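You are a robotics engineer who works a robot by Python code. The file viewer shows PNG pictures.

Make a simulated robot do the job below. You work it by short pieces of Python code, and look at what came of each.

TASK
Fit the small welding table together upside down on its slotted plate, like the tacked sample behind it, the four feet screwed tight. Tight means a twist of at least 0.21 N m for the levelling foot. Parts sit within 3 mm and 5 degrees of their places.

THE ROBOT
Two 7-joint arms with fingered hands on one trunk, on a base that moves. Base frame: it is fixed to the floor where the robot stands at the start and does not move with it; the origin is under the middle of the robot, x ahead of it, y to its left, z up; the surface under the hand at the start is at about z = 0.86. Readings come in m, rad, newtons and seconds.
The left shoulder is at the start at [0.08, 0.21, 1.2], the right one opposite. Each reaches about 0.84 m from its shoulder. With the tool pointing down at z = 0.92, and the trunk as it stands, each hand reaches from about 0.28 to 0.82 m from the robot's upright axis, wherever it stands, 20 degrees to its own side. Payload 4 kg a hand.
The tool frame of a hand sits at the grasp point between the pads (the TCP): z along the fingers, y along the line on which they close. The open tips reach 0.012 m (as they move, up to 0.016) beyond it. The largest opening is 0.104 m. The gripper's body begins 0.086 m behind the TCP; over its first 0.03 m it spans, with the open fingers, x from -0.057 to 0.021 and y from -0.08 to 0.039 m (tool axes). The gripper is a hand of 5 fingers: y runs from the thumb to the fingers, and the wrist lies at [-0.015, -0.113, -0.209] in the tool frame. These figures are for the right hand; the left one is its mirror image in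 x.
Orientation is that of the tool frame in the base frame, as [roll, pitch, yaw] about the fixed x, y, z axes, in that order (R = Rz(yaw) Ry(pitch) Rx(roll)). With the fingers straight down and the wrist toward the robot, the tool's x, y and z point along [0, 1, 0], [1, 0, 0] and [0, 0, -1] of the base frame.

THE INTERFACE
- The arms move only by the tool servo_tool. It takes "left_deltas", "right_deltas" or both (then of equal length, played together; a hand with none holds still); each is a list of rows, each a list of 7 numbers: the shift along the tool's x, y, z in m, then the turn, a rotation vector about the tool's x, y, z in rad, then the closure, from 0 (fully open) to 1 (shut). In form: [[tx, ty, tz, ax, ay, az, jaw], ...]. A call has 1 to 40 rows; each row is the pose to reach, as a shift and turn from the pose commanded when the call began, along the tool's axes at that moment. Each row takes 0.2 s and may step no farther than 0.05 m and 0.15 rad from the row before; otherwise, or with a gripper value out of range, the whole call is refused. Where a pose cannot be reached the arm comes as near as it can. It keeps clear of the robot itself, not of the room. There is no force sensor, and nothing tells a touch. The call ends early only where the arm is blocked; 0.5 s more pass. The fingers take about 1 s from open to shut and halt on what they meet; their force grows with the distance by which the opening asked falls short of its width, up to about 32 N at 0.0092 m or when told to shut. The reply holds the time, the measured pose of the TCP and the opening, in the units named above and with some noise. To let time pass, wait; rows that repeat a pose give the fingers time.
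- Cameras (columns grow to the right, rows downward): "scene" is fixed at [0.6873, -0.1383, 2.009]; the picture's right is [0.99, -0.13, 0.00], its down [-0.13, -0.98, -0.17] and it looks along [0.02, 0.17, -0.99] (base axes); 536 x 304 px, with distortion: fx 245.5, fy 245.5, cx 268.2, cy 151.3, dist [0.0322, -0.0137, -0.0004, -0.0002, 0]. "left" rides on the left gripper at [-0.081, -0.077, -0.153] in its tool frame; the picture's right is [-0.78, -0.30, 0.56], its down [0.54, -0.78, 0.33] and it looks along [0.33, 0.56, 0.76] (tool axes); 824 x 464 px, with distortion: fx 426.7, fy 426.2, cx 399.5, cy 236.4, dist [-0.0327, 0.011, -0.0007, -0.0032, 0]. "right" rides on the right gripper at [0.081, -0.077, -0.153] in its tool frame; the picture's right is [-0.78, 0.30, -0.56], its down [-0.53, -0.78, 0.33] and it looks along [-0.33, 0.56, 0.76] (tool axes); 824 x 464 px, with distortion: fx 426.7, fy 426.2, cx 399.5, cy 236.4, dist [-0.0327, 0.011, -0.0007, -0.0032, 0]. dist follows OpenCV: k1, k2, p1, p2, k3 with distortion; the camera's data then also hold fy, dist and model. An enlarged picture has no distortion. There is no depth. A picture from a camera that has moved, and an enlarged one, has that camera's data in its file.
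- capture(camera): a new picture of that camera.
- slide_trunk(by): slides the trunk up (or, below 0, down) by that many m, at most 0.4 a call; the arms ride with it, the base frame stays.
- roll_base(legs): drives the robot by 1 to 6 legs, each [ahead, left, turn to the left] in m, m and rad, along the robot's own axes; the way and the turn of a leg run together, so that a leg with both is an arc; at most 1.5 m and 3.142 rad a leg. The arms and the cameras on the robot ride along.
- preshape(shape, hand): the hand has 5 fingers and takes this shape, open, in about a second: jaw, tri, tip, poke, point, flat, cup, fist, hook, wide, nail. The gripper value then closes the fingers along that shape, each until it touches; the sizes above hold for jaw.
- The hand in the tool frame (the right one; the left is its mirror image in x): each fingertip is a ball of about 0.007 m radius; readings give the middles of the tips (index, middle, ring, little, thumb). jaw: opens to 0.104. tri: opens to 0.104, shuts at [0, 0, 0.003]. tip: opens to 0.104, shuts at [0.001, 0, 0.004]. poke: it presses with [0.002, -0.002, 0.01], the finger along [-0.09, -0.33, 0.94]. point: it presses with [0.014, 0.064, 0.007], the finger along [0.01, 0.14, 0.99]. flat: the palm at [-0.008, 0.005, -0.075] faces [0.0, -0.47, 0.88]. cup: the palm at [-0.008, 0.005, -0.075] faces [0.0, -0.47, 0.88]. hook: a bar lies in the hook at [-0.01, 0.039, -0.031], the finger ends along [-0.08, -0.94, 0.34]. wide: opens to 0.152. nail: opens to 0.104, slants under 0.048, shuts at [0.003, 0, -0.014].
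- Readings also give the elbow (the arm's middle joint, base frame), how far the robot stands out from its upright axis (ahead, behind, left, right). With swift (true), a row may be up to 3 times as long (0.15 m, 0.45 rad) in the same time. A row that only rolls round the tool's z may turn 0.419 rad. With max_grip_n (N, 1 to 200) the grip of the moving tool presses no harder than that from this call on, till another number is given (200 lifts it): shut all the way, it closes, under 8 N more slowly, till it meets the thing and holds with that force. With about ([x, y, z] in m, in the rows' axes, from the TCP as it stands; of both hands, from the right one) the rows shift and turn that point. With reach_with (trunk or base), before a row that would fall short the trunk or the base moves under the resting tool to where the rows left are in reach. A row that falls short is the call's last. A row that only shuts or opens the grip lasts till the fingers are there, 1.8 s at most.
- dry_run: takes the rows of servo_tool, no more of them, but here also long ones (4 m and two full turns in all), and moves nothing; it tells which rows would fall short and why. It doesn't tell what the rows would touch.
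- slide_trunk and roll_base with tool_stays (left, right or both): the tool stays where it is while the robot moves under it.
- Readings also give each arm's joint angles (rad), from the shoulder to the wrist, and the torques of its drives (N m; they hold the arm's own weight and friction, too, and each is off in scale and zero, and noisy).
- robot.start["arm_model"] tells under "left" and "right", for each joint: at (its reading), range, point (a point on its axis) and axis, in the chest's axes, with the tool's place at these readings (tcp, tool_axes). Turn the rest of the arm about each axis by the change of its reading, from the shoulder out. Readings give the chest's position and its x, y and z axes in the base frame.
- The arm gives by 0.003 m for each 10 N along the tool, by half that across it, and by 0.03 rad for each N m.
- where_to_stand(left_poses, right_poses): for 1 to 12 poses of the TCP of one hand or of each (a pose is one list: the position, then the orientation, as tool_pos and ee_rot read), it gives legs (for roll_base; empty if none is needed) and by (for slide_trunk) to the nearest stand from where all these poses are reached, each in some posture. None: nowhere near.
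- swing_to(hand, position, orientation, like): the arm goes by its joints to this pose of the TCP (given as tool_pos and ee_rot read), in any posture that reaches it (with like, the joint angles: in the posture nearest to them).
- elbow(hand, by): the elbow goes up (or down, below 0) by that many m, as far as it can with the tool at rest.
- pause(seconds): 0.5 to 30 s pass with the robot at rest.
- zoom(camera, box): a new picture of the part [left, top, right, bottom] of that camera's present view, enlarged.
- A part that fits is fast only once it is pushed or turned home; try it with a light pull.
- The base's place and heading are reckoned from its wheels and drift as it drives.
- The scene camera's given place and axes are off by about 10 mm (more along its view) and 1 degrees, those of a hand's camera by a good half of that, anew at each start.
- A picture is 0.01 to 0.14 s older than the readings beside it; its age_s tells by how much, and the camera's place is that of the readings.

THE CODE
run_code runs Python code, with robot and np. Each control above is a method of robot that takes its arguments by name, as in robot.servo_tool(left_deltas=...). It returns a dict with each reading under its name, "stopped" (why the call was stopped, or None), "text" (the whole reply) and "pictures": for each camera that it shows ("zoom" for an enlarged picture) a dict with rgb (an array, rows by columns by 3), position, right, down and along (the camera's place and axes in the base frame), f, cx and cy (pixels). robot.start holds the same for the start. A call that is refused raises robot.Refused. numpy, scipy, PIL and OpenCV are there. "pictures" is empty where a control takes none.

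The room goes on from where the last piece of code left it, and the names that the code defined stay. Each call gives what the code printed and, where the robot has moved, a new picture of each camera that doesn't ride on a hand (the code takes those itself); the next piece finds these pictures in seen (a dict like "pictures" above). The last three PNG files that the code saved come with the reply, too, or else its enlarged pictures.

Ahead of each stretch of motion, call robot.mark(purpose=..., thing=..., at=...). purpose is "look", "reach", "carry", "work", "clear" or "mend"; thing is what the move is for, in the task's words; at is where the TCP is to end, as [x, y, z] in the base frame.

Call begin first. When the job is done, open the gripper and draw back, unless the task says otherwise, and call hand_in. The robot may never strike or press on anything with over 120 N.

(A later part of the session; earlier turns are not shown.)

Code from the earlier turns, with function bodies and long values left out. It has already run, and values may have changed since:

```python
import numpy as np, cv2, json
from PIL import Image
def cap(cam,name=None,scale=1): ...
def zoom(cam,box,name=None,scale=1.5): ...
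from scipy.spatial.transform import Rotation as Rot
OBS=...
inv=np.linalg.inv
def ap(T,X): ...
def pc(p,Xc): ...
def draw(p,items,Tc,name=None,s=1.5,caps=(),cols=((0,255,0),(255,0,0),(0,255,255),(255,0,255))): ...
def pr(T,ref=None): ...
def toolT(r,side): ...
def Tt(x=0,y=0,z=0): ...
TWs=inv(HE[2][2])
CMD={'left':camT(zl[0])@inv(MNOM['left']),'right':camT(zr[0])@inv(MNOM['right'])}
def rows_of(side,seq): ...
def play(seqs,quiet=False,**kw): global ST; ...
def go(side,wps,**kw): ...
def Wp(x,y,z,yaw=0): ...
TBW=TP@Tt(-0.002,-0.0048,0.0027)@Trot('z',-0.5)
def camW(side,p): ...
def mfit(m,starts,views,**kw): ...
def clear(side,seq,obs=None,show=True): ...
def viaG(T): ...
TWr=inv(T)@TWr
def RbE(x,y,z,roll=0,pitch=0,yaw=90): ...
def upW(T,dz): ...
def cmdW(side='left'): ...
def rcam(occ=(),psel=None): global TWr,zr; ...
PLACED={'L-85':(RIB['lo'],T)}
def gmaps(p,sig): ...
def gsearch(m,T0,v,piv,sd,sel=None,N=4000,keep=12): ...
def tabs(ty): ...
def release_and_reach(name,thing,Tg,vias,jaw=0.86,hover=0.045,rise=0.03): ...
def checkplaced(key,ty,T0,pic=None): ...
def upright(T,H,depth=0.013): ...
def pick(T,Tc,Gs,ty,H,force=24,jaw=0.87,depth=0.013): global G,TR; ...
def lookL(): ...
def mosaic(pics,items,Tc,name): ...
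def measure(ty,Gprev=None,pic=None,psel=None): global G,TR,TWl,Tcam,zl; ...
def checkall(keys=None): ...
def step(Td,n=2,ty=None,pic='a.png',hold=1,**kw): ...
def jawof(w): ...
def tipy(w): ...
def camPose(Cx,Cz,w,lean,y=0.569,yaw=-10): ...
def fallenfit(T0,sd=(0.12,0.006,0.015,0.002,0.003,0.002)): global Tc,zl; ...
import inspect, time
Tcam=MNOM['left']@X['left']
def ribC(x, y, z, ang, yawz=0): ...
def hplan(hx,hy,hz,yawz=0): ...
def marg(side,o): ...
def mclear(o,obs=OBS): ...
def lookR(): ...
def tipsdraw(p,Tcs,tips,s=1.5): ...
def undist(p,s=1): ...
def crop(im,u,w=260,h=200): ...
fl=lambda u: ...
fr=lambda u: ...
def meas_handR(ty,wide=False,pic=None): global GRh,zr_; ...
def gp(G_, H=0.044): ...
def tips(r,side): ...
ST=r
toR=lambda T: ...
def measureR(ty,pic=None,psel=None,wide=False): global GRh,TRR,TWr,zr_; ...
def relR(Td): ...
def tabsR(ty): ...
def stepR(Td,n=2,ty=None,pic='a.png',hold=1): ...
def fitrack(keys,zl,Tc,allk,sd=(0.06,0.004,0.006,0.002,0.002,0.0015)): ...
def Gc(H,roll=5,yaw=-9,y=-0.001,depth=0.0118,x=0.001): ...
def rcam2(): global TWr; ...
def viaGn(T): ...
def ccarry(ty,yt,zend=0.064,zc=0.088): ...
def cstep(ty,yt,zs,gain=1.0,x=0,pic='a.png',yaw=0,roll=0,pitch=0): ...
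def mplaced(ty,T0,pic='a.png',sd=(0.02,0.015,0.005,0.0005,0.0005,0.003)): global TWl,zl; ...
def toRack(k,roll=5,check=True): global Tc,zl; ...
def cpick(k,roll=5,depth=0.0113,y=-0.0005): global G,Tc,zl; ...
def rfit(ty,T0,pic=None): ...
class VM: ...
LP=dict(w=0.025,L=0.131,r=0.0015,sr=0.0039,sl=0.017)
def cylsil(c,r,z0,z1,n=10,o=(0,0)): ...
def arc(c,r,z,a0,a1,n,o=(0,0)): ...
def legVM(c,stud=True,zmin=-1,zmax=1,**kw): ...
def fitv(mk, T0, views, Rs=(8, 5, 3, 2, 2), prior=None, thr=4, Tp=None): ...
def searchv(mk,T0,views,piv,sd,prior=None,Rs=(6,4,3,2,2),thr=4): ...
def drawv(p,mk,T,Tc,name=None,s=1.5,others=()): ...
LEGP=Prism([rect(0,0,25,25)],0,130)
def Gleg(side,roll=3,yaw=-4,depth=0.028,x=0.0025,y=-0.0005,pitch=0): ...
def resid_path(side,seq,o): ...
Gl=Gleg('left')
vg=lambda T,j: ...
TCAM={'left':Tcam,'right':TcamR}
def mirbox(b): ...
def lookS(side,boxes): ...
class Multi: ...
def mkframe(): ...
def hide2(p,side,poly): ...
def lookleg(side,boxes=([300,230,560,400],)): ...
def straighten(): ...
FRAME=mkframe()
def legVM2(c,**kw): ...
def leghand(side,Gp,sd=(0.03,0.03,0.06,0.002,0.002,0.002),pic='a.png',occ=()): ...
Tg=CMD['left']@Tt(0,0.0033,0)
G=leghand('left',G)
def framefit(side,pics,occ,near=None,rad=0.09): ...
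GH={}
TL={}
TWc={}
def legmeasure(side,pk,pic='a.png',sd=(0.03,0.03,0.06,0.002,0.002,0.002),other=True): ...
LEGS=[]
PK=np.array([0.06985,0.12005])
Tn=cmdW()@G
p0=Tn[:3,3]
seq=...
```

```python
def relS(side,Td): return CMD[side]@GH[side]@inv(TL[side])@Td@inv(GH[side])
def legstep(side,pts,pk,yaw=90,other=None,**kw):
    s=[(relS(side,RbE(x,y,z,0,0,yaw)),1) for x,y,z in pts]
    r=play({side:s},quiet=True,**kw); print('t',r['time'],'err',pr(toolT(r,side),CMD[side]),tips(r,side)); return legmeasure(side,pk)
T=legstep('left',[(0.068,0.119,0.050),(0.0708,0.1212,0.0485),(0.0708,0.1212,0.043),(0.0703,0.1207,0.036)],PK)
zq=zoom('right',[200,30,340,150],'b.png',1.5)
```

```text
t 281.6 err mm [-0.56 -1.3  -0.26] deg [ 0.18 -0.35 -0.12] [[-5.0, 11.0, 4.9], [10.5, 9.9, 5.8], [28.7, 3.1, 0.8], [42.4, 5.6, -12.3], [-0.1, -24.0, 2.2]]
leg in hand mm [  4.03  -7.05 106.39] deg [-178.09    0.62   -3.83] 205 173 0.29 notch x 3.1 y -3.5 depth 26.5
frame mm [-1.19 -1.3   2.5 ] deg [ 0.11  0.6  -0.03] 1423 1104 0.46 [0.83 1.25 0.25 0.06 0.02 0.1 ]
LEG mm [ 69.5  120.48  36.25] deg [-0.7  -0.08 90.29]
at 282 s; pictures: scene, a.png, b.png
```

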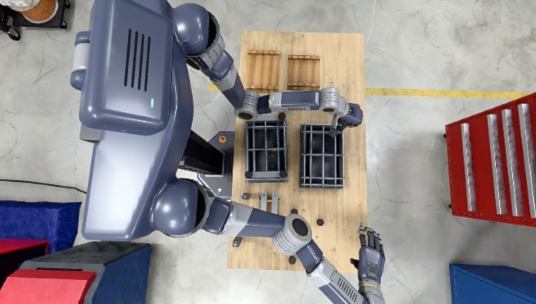

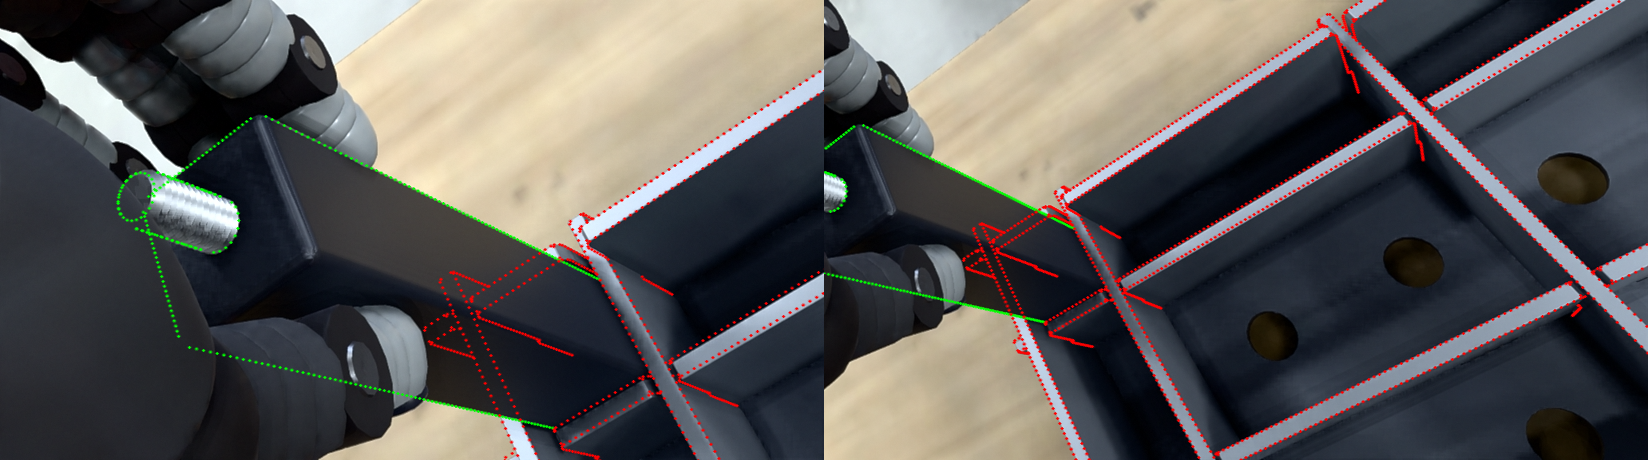

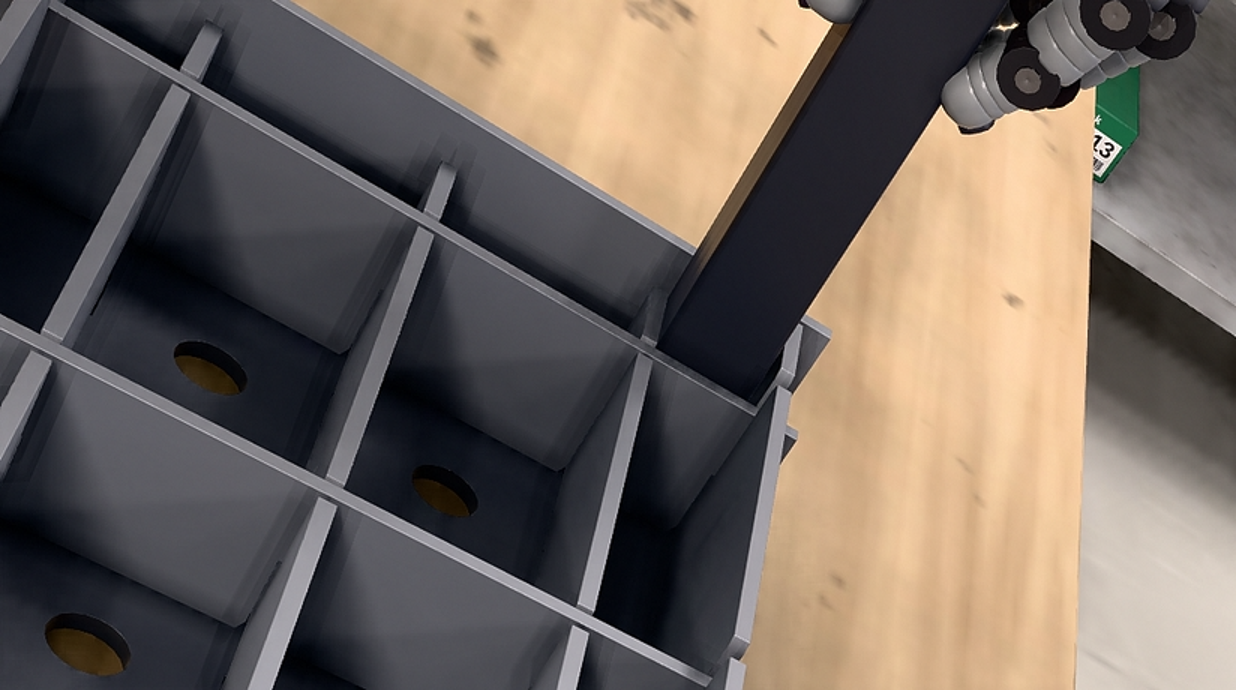

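```python
robot.mark(purpose='work',thing='leg (press home)',at=[float(a) for a in relS('left',RbE(0.07,0.12,-0.002,0,0,90))[:3,3]])
T=legstep('left',[(0.0699,0.1202,z) for z in (0.030,0.020,0.010,0.003,-0.001,-0.0025)],PK)
zq=zoom('right',[200,10,380,150],'b.png',1.5)
rcam(list(PLACED.values())+[(LEGP,T)])
T2,info=fitv(legVM,T,[dict(pics=[zq],T=TWr,occ=[(FRAME,np.eye(4))])]); print(pr(T2),info); drawv(zq,legVM,T2,TWr,'b.png')
```

```text
t 283.2 err mm [-0.11 -1.87  0.05] deg [ 0.   -0.18  0.18] [[-5.0, 11.0, 4.9], [10.5, 9.9, 5.8], [28.7, 3.1, 0.8], [42.4, 5.6, -12.3], [-0.1, -24.0, 2.2]]
leg in hand mm [  1.34 -10.27 104.31] deg [-177.18    0.03   -4.3 ] 156 124 0.51 notch x 1.7 y -5.3 depth 28.6
frame mm [-0.82  1.36  2.78] deg [ 0.21  0.41 -0.15] 1393 1307 0.41 [0.66 0.98 0.21 0.05 0.02 0.08]
LEG mm [ 67.13 118.87  -0.63] deg [ 0.82  0.43 90.15]
plate by right mm [ 0.06 -0.06 -0.  ] deg [ 0.   -0.01  0.01] 500 456 0.2
mm [ 69.71 122.99  -2.31] deg [-0.09  0.65 89.18] {'n': 186, 'inl': 166, 'sg': 0.16, 'sd': array([0.52, 2.64, 2.81, 0.92, 0.17, 0.43])}
at 283 s; pictures: scene, a.png, b.png
```

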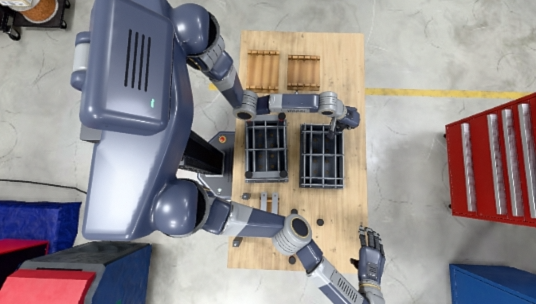

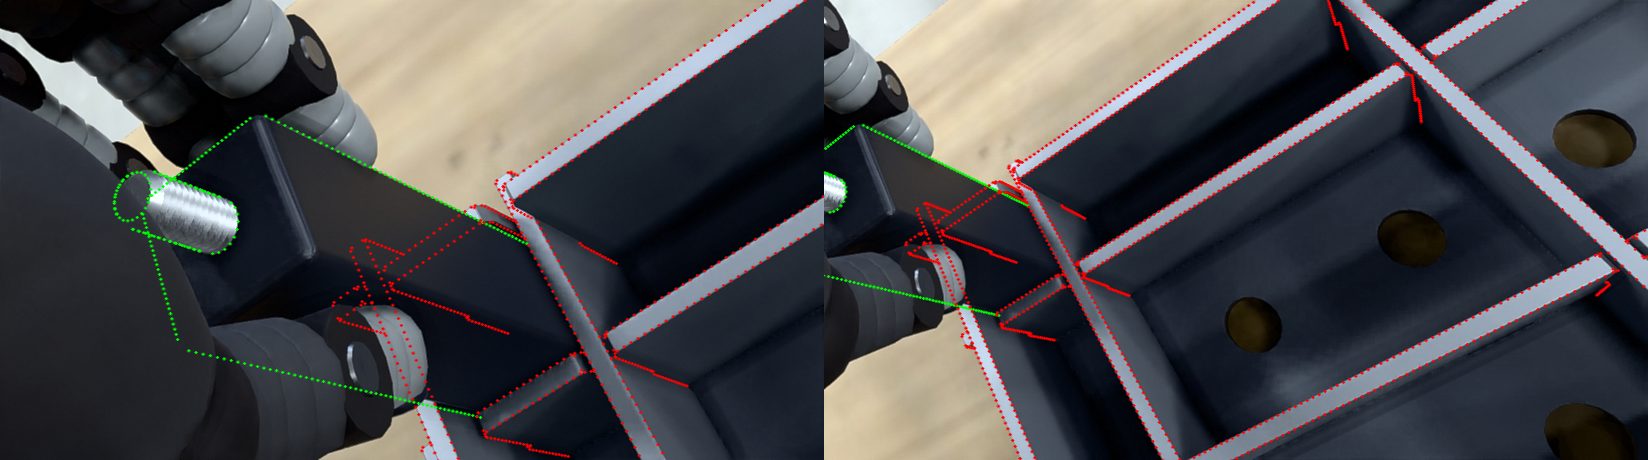

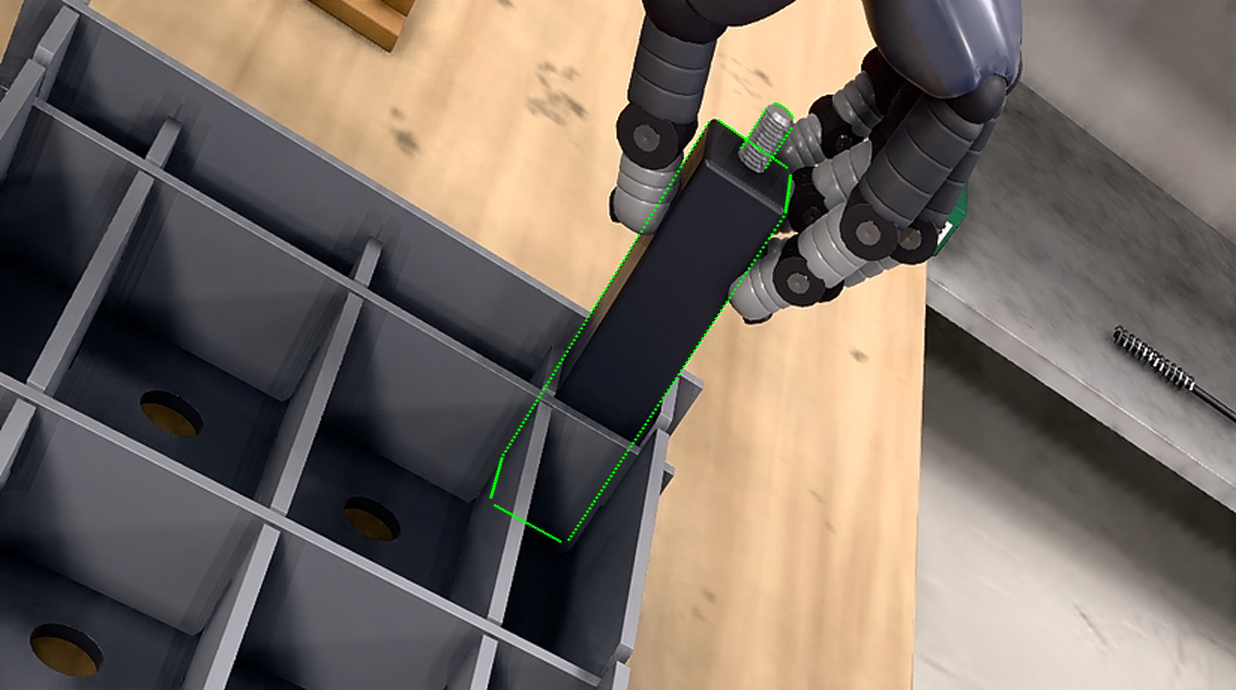

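```python
def legz(pk,box=(200,10,380,150),pic=None,z0=0.0):
    zq=zoom('right',list(box)); T0=RbE(pk[0],pk[1],z0,0,0,90)
    T2,info=searchv(legVM,T0,[dict(pics=[zq],T=TWr,occ=[(FRAME,np.eye(4))]+LEGS)],[0,0,0.02],(0.005,0.005,0.005,0.0003,0.0003,0.002),prior=np.array([2e-4,2e-4,1e-3,2e-6,2e-6,1])); print('by right',pr(T2),info['n'],info['inl'],info['sg'])
    if pic: drawv(zq,legVM,T2,TWr,pic)
    return T2
T2=legz(PK)
C0_=CMD['left'].copy()
play({'left':[(upW(C0_,-0.002),1),(upW(C0_,-0.004),1),(upW(C0_,-0.004),1)]}); T2=legz(PK)
play({'left':[(upW(C0_,0.001),1),(upW(C0_,0.005),1)]}); T2=legz(PK,z0=0.002)
```

```text
by right mm [ 69.13 120.05  -0.44] deg [-0.19 -0.   88.58] 198 173 0.14
t 284.0 left rows 3 err mm [-1.05 -1.73 -4.34] deg [-0.11 -0.18  0.07] open 0.0101 elbowW [-0.338  0.149  0.247] q [-0.515, 0.464, 0.48, 1.314, -0.178, -1.051, -0.042] chest 1.3886
by right mm [ 69.85 120.05  -0.9 ] deg [ 0.24  0.   88.44] 203 174 0.24
t 284.9 left rows 2 err mm [-1.32 -2.22  1.35] deg [ 0.17 -0.06  0.07] open 0.0101 elbowW [-0.337  0.145  0.247] q [-0.517, 0.466, 0.476, 1.33, -0.182, -1.07, -0.038] chest 1.3892
by right mm [ 68.74 120.05   2.73] deg [ 0.31  0.   88.27] 204 183 0.23
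at 285 s; pictures: scene, 885_zoom.png, 887_zoom.png, 889_zoom.png
```

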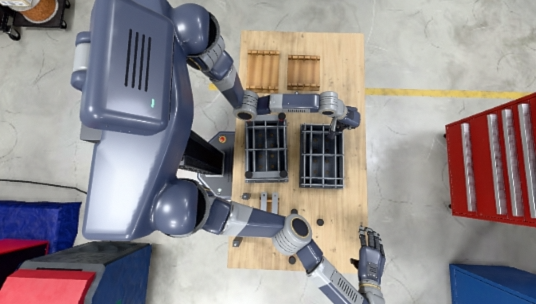

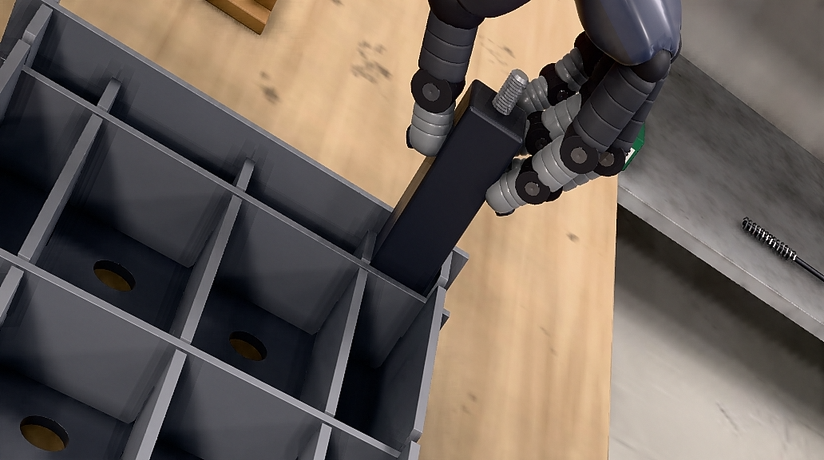

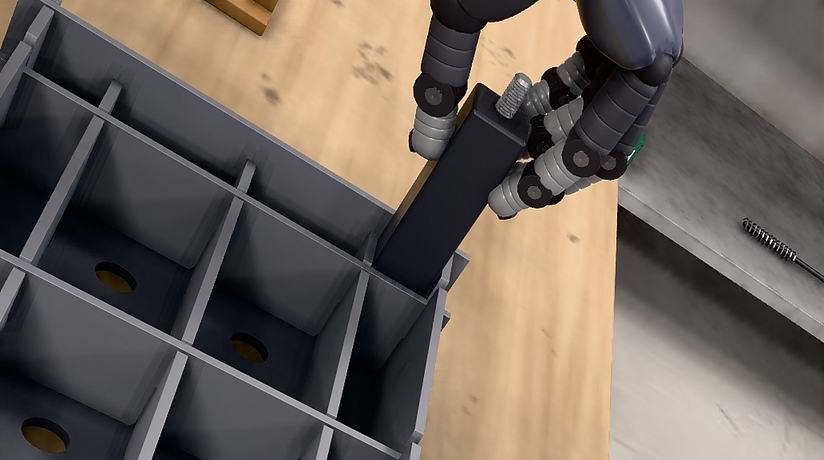

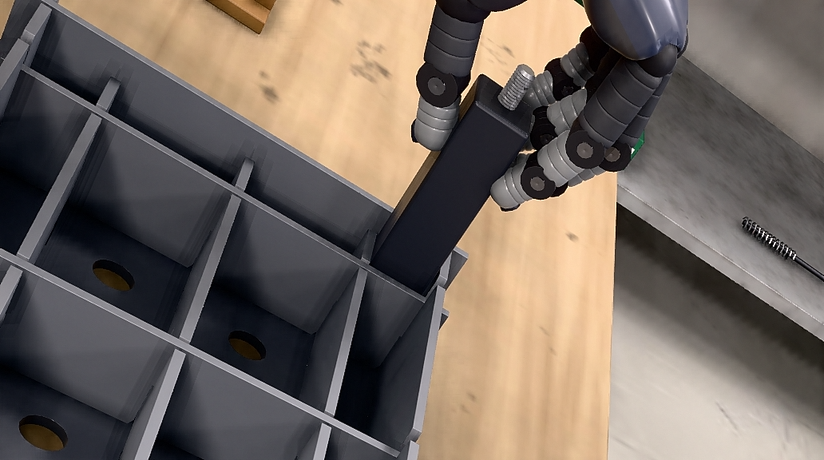

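```python
def scenefit(T0,pic=None,sd=(0.001,0.001,0.3,0.003,0.003,0.0002)):
    c=pc(S0ref,ap(inv(TWs),ap(T0,[[0,0,0.07]])))[0]; z=zoom('scene',[int(c[0]-22),int(c[1]-16),int(c[0]+22),int(c[1]+16)])
    T,info=searchv(legVM,T0,[dict(pics=[z],T=TWs)],[0,0,0.06],sd,prior=np.array([2e-5,2e-5,10,1,1,1e-6]),thr=3); print(pr(T),info)
    return T,drawv(z,legVM,T,TWs,None,1.0)
S0ref=cap('scene')
ims=[]
for nm,T0 in (('A',RbE(-0.1345,0.2466,-0.005,0,0,45)),('C',RbE(-0.334,-0.195,-0.005,0,0,0)),('D',RbE(-0.362,-0.379,-0.005,0,0,0))):
    T,im=scenefit(T0); globals()['T'+nm]=T; ims.append(im)
Image.fromarray(np.vstack([np.hstack(ims[:2]),np.hstack([ims[2],ims[2]*0])])).save('a.png')
```

```text
mm [-133.98  246.1    -5.  ] deg [-0.    0.   37.43] {'n': 100, 'inl': 84, 'sg': 0.22, 'sd': array([0.01, 0.01, 2.99, 0.02, 0.02, 0.  ])}
mm [-335.93 -195.89  -25.36] deg [ 0.    0.   -9.46] {'n': 314, 'inl': 304, 'sg': 0.21, 'sd': array([0.01, 0.01, 1.62, 0.05, 0.03, 0.53])}
mm [-364.   -383.87  -24.85] deg [-0.4   0.    0.87] {'n': 278, 'inl': 263, 'sg': 0.16, 'sd': array([0.31, 0.01, 1.63, 0.07, 0.12, 0.51])}
at 285 s; pictures: a.png
```

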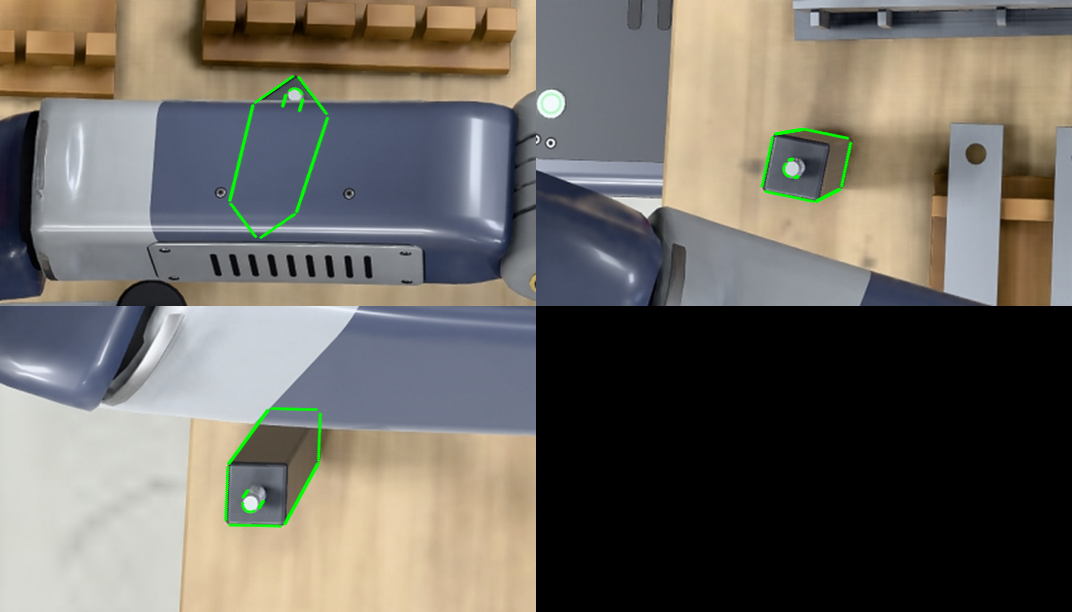

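```python
src=inspect.getsource(fitv).replace("r=[w*((pc(p,ap(Ti@Tx,P))-uv)*n).sum(1) for p,Ti,P,uv,n,w in M]","r=[w*((pc(p,ap(Ti@Tx,P))-uv)*n).sum(1) for p,Ti,P,uv,n,w in M]; f=max(0.4,R/6); r=r if raw else [a*np.sqrt(np.log1p((a/f)**2+1e-12)/((a/f)**2+1e-12)) for a in r]").replace("def rs(x):","def rs(x,raw=False):").replace("loss='cauchy',f_scale=max(0.4,R/6),","").replace("; T=T@Tv(s.x)","; rr=rs(s.x,True); T=T@Tv(s.x)").replace("r=s.fun;","r=rr;")
exec(src)
TA=RbE(-0.134,0.2462,-0.005,0,0,37.4); TC_=RbE(-0.334,-0.195,-0.005,0,0,-9.5); TD_=RbE(-0.362,-0.379,-0.005,0,0,0.9)
OBS=[o for o in OBS if not (abs(o[0]+0.1345)<0.01 and o[1]>0.2)]+[np.array([0.07,0.12,0.14])]
def handpts(side,w=0.03):
    P=np.array([[x,y,z] for x in(-0.022,0.02,0.058) for y,z in((-w/2-0.015,0.01),(w/2+0.015,0.01),(w/2+0.035,-0.04),(-w/2-0.025,-0.04),(0.04,-0.09),(-0.08,-0.1),(-0.15,-0.2),(-0.05,-0.2))]+[[-0.1,-0.09,-0.135],[-0.1,-0.05,-0.15]])
    return P if side=='left' else P*[-1,1,1]
for psi0,psi1,roll in ((127.4,90,3),(37.4,0,3),(37.4,90,3),(127.4,90,10),(37.4,0,10)):
    Gl=Gleg('left',roll=roll); Tl=RbE(-0.134,0.2462,-0.005,0,0,psi0); vg=lambda T:(TBW@T@inv(Gl),0.5)
    wps=[(upW(CMD['left'],0.06),0.6),vg(upW(Tl,0.065)),vg(Tl),vg(upW(Tl,0.075)),vg(RbE(-0.07,0.12,0.07,0,0,psi1)),vg(RbE(-0.07,0.12,0,0,0,psi1)),vg(RbE(-0.07,0.12,0.06,0,0,psi1))]
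    seq=go('left',wps,blend=0.01); o=clear('left',seq,show=False); print(psi0,psi1,roll,marg('left',o),'res',resid_path('left',seq,o),'q4',round(max(q[3] for q,P in o),2),'q6',round(min(q[5] for q,P in o),2),'clr',mclear(o,OBS))
    r=robot.dry_run(left_deltas=rows_of('left',wps)); print(r['text'].split('left fingertips')[0][:300])
```

```text
127.4 90 3 (np.float64(0.4), 11, 3, np.float64(0.59)) res 0.0 q4 2.17 q6 -1.49 clr 0.083
every row is in reach

37.4 0 3 (np.float64(0.0), 14, 5, np.float64(0.0)) res 6.1 q4 1.88 q6 -2.01 clr 0.085
every row is in reach

37.4 90 3 (np.float64(0.09), 12, 5, np.float64(0.59)) res 0.0 q4 2.06 q6 -1.92 clr 0.085
every row is in reach

127.4 90 10 (np.float64(0.39), 11, 3, np.float64(0.55)) res 0.0 q4 2.18 q6 -1.39 clr 0.083
every row is in reach

37.4 0 10 (np.float64(0.0), 16, 5, np.float64(0.0)) res 6.2 q4 1.86 q6 -2.01 clr 0.085
every row is in reach
at 285 s; pictures: scene
```

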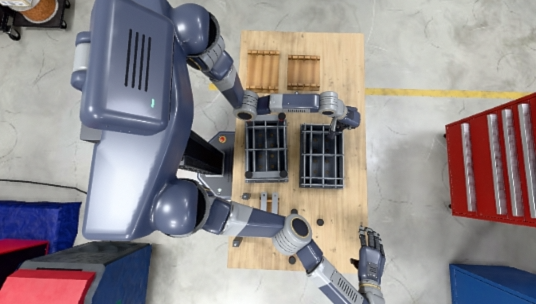

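```python
Gl=Gleg('left',y=0.0005); Tl=RbE(-0.134,0.2462,-0.005,0,0,127.4); vg=lambda T,j:(TBW@T@inv(Gl),j)
Cr=upW(C0_,0.001)@Tt(0,-0.002,0)
robot.mark(purpose='clear',thing='leg',at=[float(a) for a in upW(Cr,0.07)[:3,3]])
play({'left':[(upW(C0_,0.002),1),(upW(C0_,0.0005),1),(upW(C0_,0.0005),0.55)]})
LEGS.append((LEGP,RbE(0.0699,0.1202,0,0,0,90)))
robot.mark(purpose='reach',thing='leg',at=[float(a) for a in vg(Tl,0)[0][:3,3]])
seq=go('left',[(upW(Cr,0.075),0.55),vg(upW(Tl,0.085),0.55),vg(upW(Tl,0.062),0.55)],acc=0.012,blend=0.02)
for T,j in seq: print(pr(inv(TBW)@T))
play({'left':seq})
Gp=inv(cmdW())@Tl
zs_=lookleg('left',([380,230,620,400],)); Gn,info=searchv(legVM2,Gp,[dict(pics=zs_,T=Tcam)],[0,0,0.1],(0.01,0.01,0.1,0.003,0.003,0.002),prior=np.array([2e-3,2e-3,1,1,1,5e-4])); print(pr(Gn),pr(Gp),info); drawv(zs_[0],legVM2,Gn,Tcam,'a.png'); print(pr(cmdW()@Gn))
T2=legz(PK,pic='b.png')
```

```text
t 286.8 left rows 3 err mm [-0.93 -1.06  0.48] deg [ 0.17 -0.18  0.07] open 0.0469 elbowW [-0.337  0.149  0.245] q [-0.515, 0.466, 0.476, 1.316, -0.18, -1.058, -0.038] chest 1.3892
mm [ 77.15 116.49 112.87] deg [178.42   0.17  85.96]
mm [ 76.69 116.52 130.1 ] deg [178.42   0.17  85.96]
mm [ 75.95 116.57 158.11] deg [178.42   0.17  85.96]
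mm [ 62.22 124.61 181.74] deg [178.34   0.12  88.27]
mm [ 27.98 145.49 182.55] deg [178.12   0.    94.46]
mm [ -6.52 166.52 183.07] deg [177.9   -0.09 100.66]
mm [-41.02 187.56 183.58] deg [177.66  -0.16 106.86]
mm [-75.52 208.59 184.1 ] deg [177.42  -0.2  113.05]
mm [-108.64  228.79  184.59] deg [177.18  -0.21 119.  ]
mm [-130.4   242.06  182.39] deg [177.01  -0.21 123.3 ]
mm [-133.17  243.74  168.43] deg [177.01  -0.21 123.41]
mm [-133.17  243.74  161.96] deg [177.01  -0.21 123.41]
t 289.7 left rows 12 err mm [-0.08 -0.27 -0.15] deg [0.04 0.07 0.11] open 0.0467 elbowW [-0.508  0.259  0.236] q [-0.653, -0.22, 0.436, 2.164, -0.403, -1.464, 0.759] chest 1.3894
mm [  1.86  -5.04 169.05] deg [-176.41   -0.18   -4.26] mm [  1.9   -8.06 166.78] deg [-177.    0.   -4.] {'n': 346, 'inl': 306, 'sg': 0.29, 'sd': array([0.24, 0.2 , 1.38, 0.02, 0.02, 0.07])}
mm [-131.36  247.9    -7.11] deg [  0.59   0.2  127.65]
by right mm [ 69.85 120.05  -0.25] deg [ 0.02 -0.   89.85] 96 96 0.53
at 290 s; pictures: scene, a.png, b.png
```

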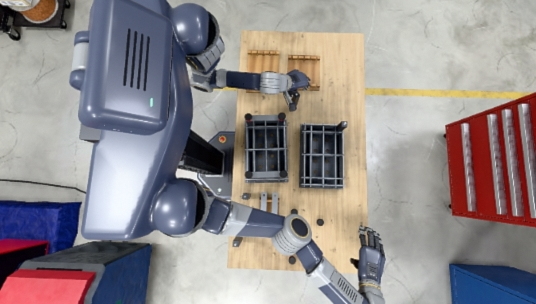

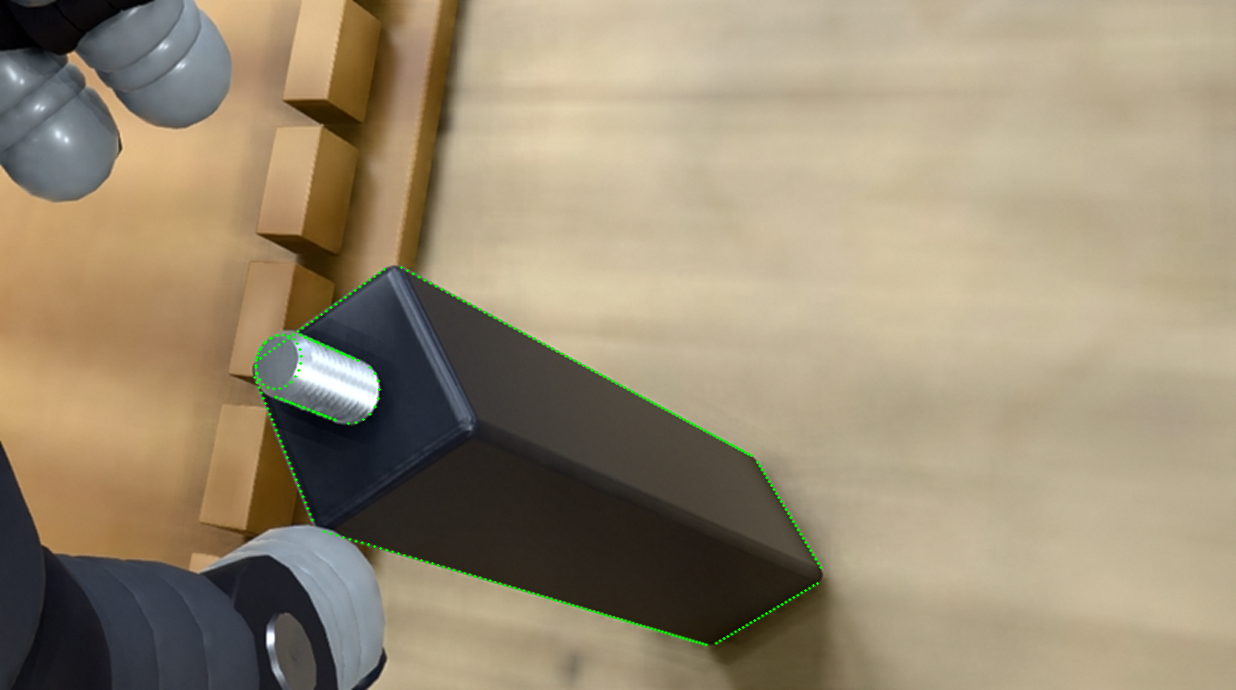

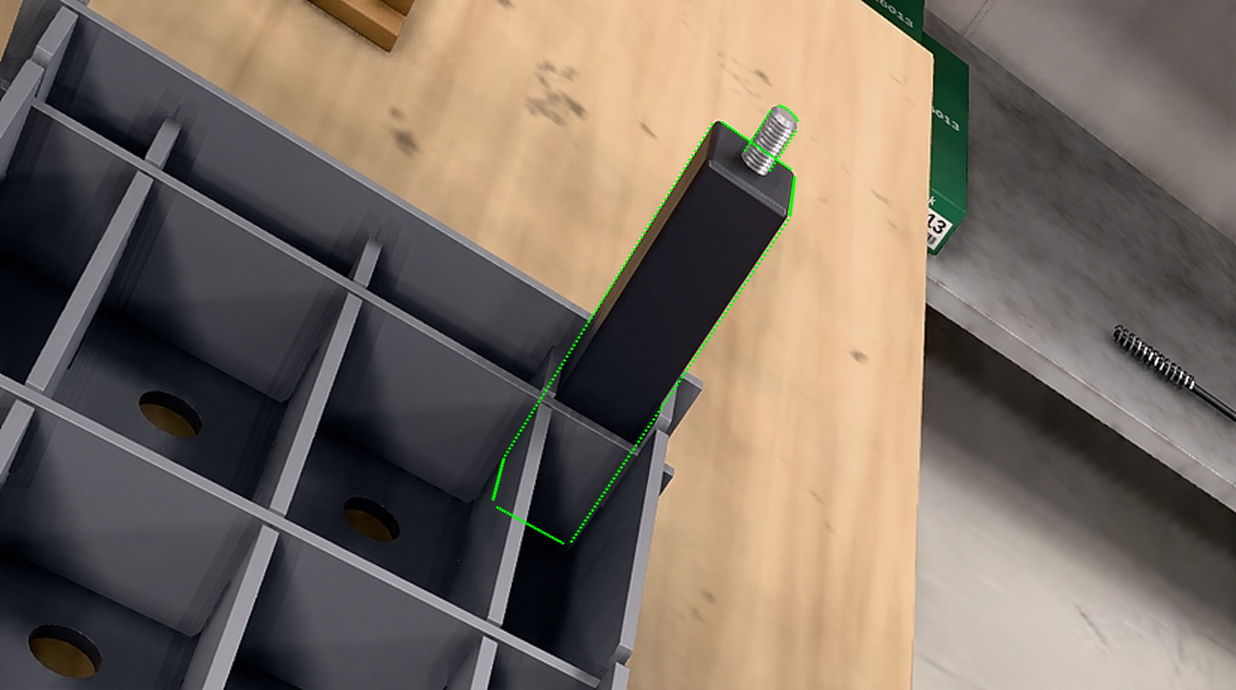

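```python
def legpick(side,Gn,yb=0.0022,roll=3.5,lift=0.03):
    Gw=Gleg(side,y=yb,roll=roll); Tg=CMD[side]@Gn@inv(Gw); print('step',pr(Tg,CMD[side]))
    seq=go(side,[(Tg@Gw@Tt(0,0,0.04)@inv(Gw),0.55),(Tg,0.62)],v=0.025,acc=0.01,blend=0.01)
    play({side:seq},quiet=True)
    g=leghand(side,Gw,sd=(0.01,0.01,0.03,0.002,0.002,0.002),pic='b.png'); a=ap(g,[0,0,0.102]); b=ap(Gw,[0,0,0.102]); print(np.round((a-b)*1e3,1))
    assert np.abs(a-b)[:2].max()<0.0035
    play({side:[(Tg,1)]},max_grip_n=17,quiet=True); print(tips(ST,side))
    play({side:go(side,[(upW(CMD[side],lift),1)],v=0.014,acc=0.007)},quiet=True)
    GH[side]=leghand(side,Tt(0,-0.002,0.001)@g,sd=(0.03,0.03,0.06,0.002,0.003,0.002)); print(tips(ST,side)); print(pr(cmdW(side)@GH[side]))
legpick('left',Gn)
```

```text
step mm [ 0.16 -0.87 64.24] deg [ 0.08 -0.19 -0.26]
leg in hand mm [  1.77  -2.6  103.98] deg [-176.57   -0.17   -3.81] 294 250 0.26 notch x 2.5 y 3.4 depth 28.8
[-0.   1.3 -0.8]
[[-6.1, 15.8, 4.8], [10.3, 17.5, 3.7], [27.9, 9.1, 0.9], [42.0, 11.3, -11.6], [0.2, -18.1, 3.6]]
leg in hand mm [  4.13  -3.36 104.87] deg [-176.73    0.75   -2.1 ] 282 252 0.21 notch x 3.0 y 2.5 depth 28.0
[[-6.1, 15.8, 4.8], [10.8, 15.8, 3.9], [27.9, 9.1, 0.9], [43.4, 9.9, -12.1], [0.2, -18.1, 3.6]]
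mm [-131.96  249.98   22.86] deg [  0.36  -0.65 125.79]
at 295 s; pictures: scene, b.png, a.png
```

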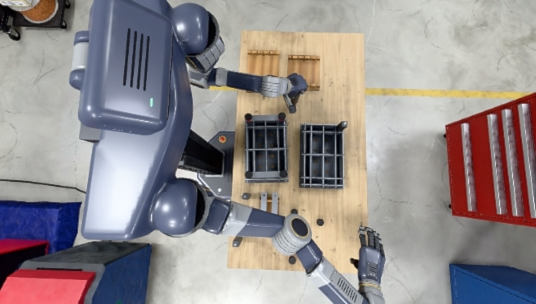

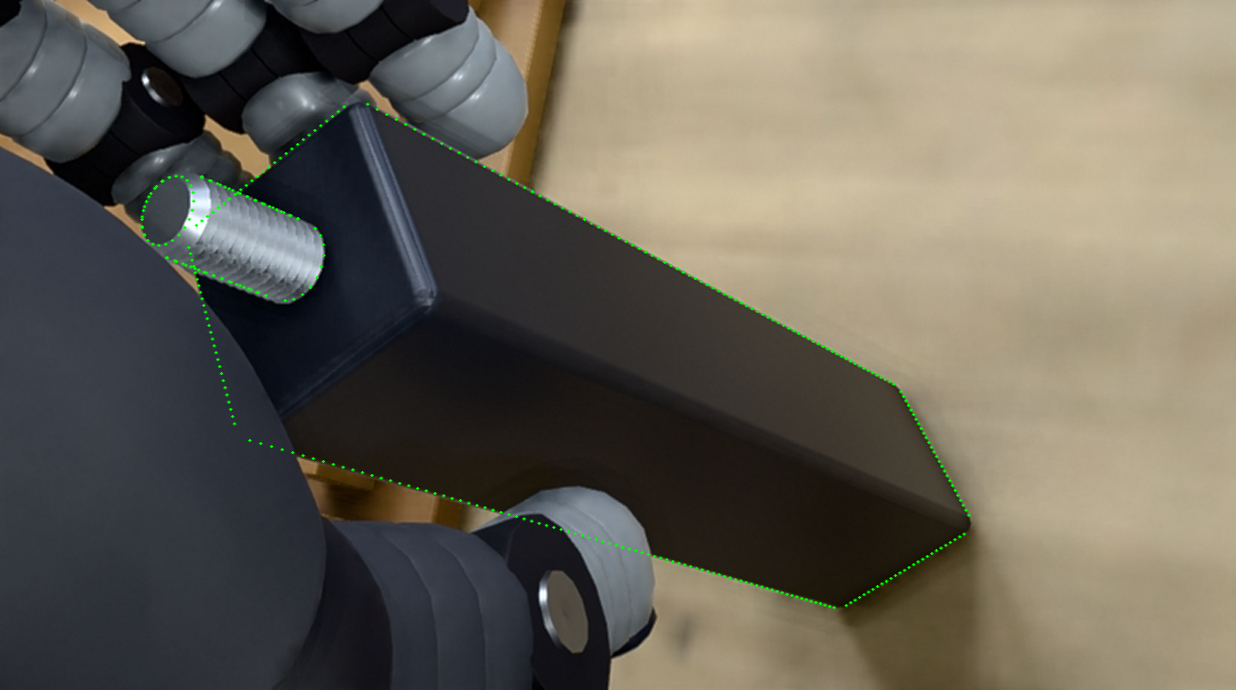

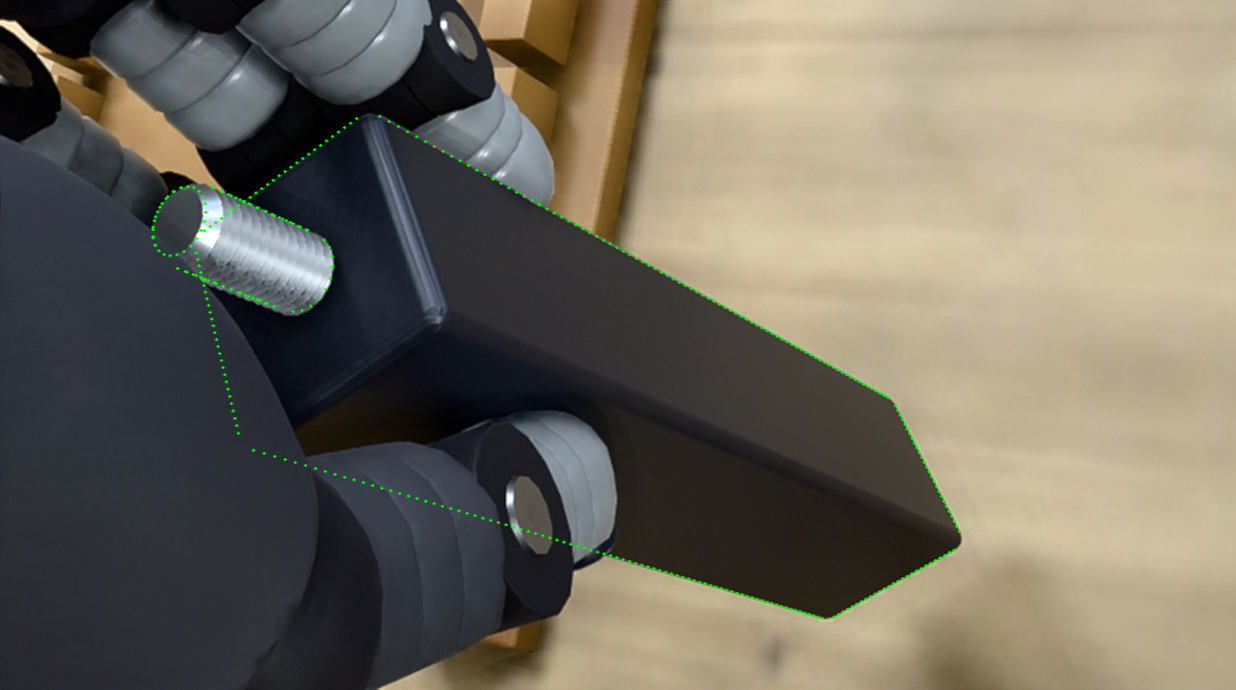

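```python
def viaS(side,T,j=1): return (TBW@T@inv(GH[side]),j)
PK=np.array([-0.07005,0.1197]); Tn=cmdW()@GH['left']; p0=Tn[:3,3]
seq=go('left',[viaS('left',RbE(p0[0],p0[1],0.072,0,0,122)),viaS('left',RbE(-0.064,0.114,0.072,0,0,90)),viaS('left',RbE(-0.0645,0.1150,0.0535,0,0,90))],v=0.03,acc=0.008,blend=0.02)
for T,j in seq: print(pr(inv(TBW)@T@GH['left']))
robot.mark(purpose='carry',thing='leg',at=[float(a) for a in viaS('left',RbE(-0.07,0.12,0,0,0,90))[0][:3,3]])
play({'left':seq})
T=legmeasure('left',PK); zq=zoom('right',[120,0,280,120],'b.png',1.5)
```

```text
mm [-131.96  249.99   27.51] deg [  0.33  -0.59 125.43]
mm [-131.96  250.     39.93] deg [  0.24  -0.42 124.47]
mm [-131.58  249.25   59.29] deg [  0.09  -0.16 122.92]
mm [-124.58  235.31   71.81] deg [  0.     0.   118.58]
mm [-111.45  209.17   72.  ] deg [  0.     0.   112.37]
mm [-98.25 182.82  72.  ] deg [  0.     0.   106.16]
mm [-85.08 156.42  72.  ] deg [ 0.    0.   99.96]
mm [-72.45 131.04  72.  ] deg [ 0.  0. 94.]
mm [-64.81 115.65  68.91] deg [ 0.  0. 90.]
mm [-64.37 114.75  58.15] deg [ 0.  0. 90.]
mm [-64.5 115.   53.5] deg [ 0.  0. 90.]
t 297.3 left rows 11 err mm [ 0.64 -1.43  0.24] deg [0.06 0.12 0.03] open 0.0154 elbowW [-0.45   0.216  0.22 ] q [-0.733, 0.024, 0.414, 1.96, -0.183, -1.299, 0.26] chest 1.3897
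leg in hand mm [  4.32  -3.38 104.73] deg [-176.89    0.83   -2.5 ] 266 225 0.55 notch x 3.1 y 2.2 depth 28.1
frame mm [-0.97  0.34  1.32] deg [ 0.24  0.24 -0.01] 2754 2667 0.28 [0.23 0.13 0.07 0.01 0.01 0.02]
LEG mm [-66.42 116.67  50.5 ] deg [-0.33  0.07 90.41]
at 297 s; pictures: scene, a.png, b.png
```

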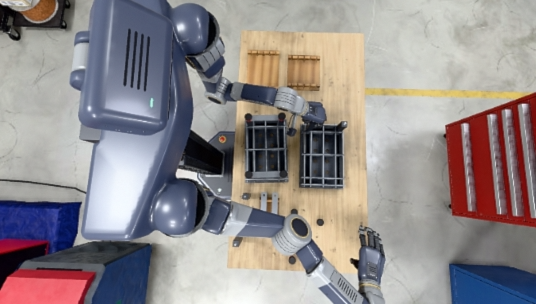

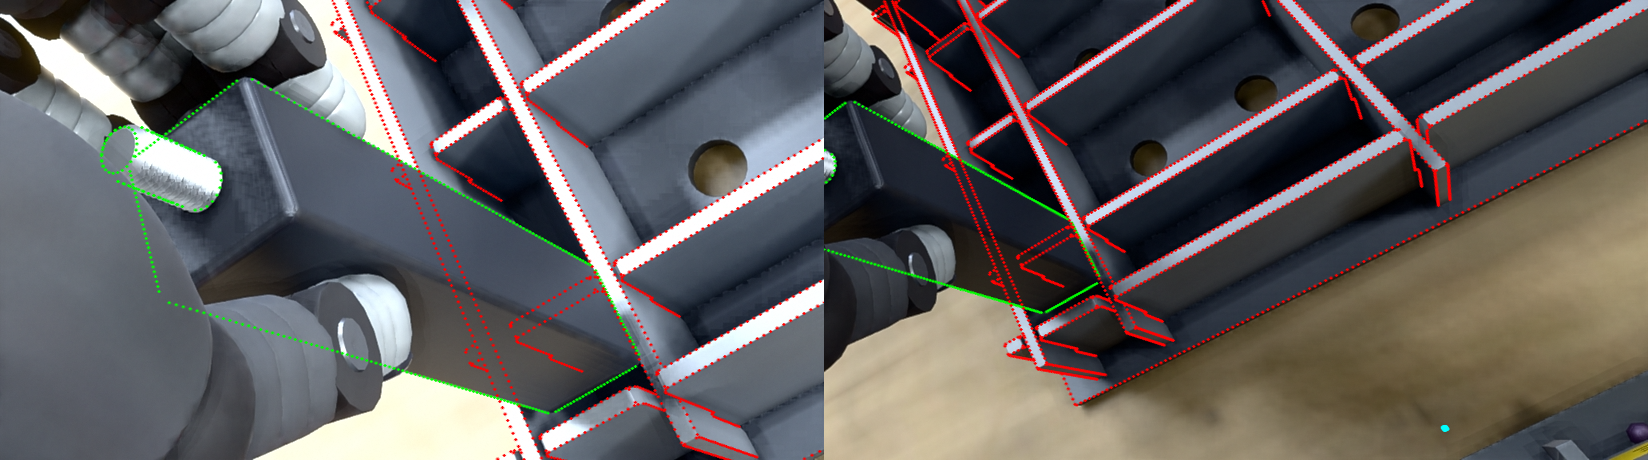

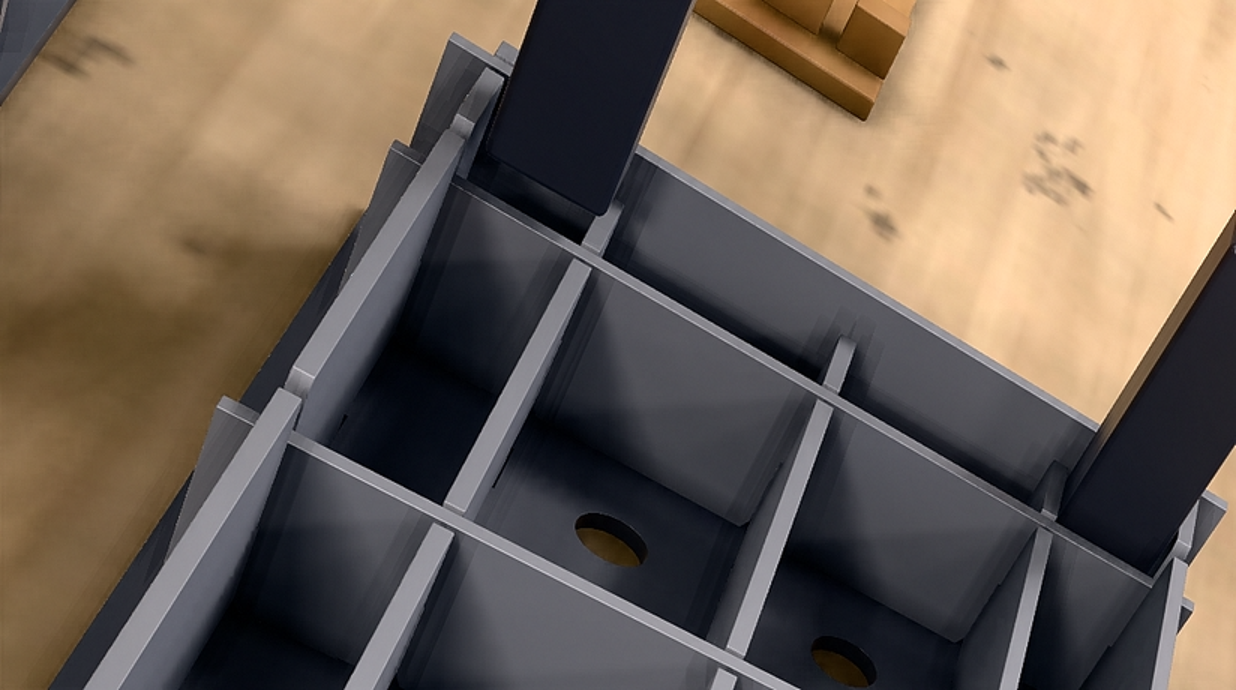

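```python
T=legstep('left',[(-0.0690,0.1190,0.0495),(-0.0711,0.1208,0.0485),(-0.0711,0.1208,0.043),(-0.0705,0.1203,0.036)],PK)
zq=zoom('right',[120,0,280,120],'b.png',1.5)
```

```text
t 298.6 err mm [ 0.36 -1.61 -0.22] deg [ 0.18 -0.06  0.02] [[-4.8, 15.0, 4.9], [10.8, 15.8, 3.9], [27.9, 9.1, 0.9], [43.4, 9.9, -12.1], [0.8, -19.6, 3.1]]
leg in hand mm [  1.74  -4.58 107.86] deg [-175.19   -0.58  -10.69] 175 135 0.67 notch x 4.4 y 3.9 depth 24.8
frame mm [-0.35 -0.47  2.05] deg [ 0.18 -0.09 -0.11] 2761 2634 0.42 [0.39 0.28 0.13 0.02 0.02 0.04]
LEG mm [-72.56 117.    33.97] deg [ 2.35  1.74 98.1 ]
at 299 s; pictures: scene, a.png, b.png
```

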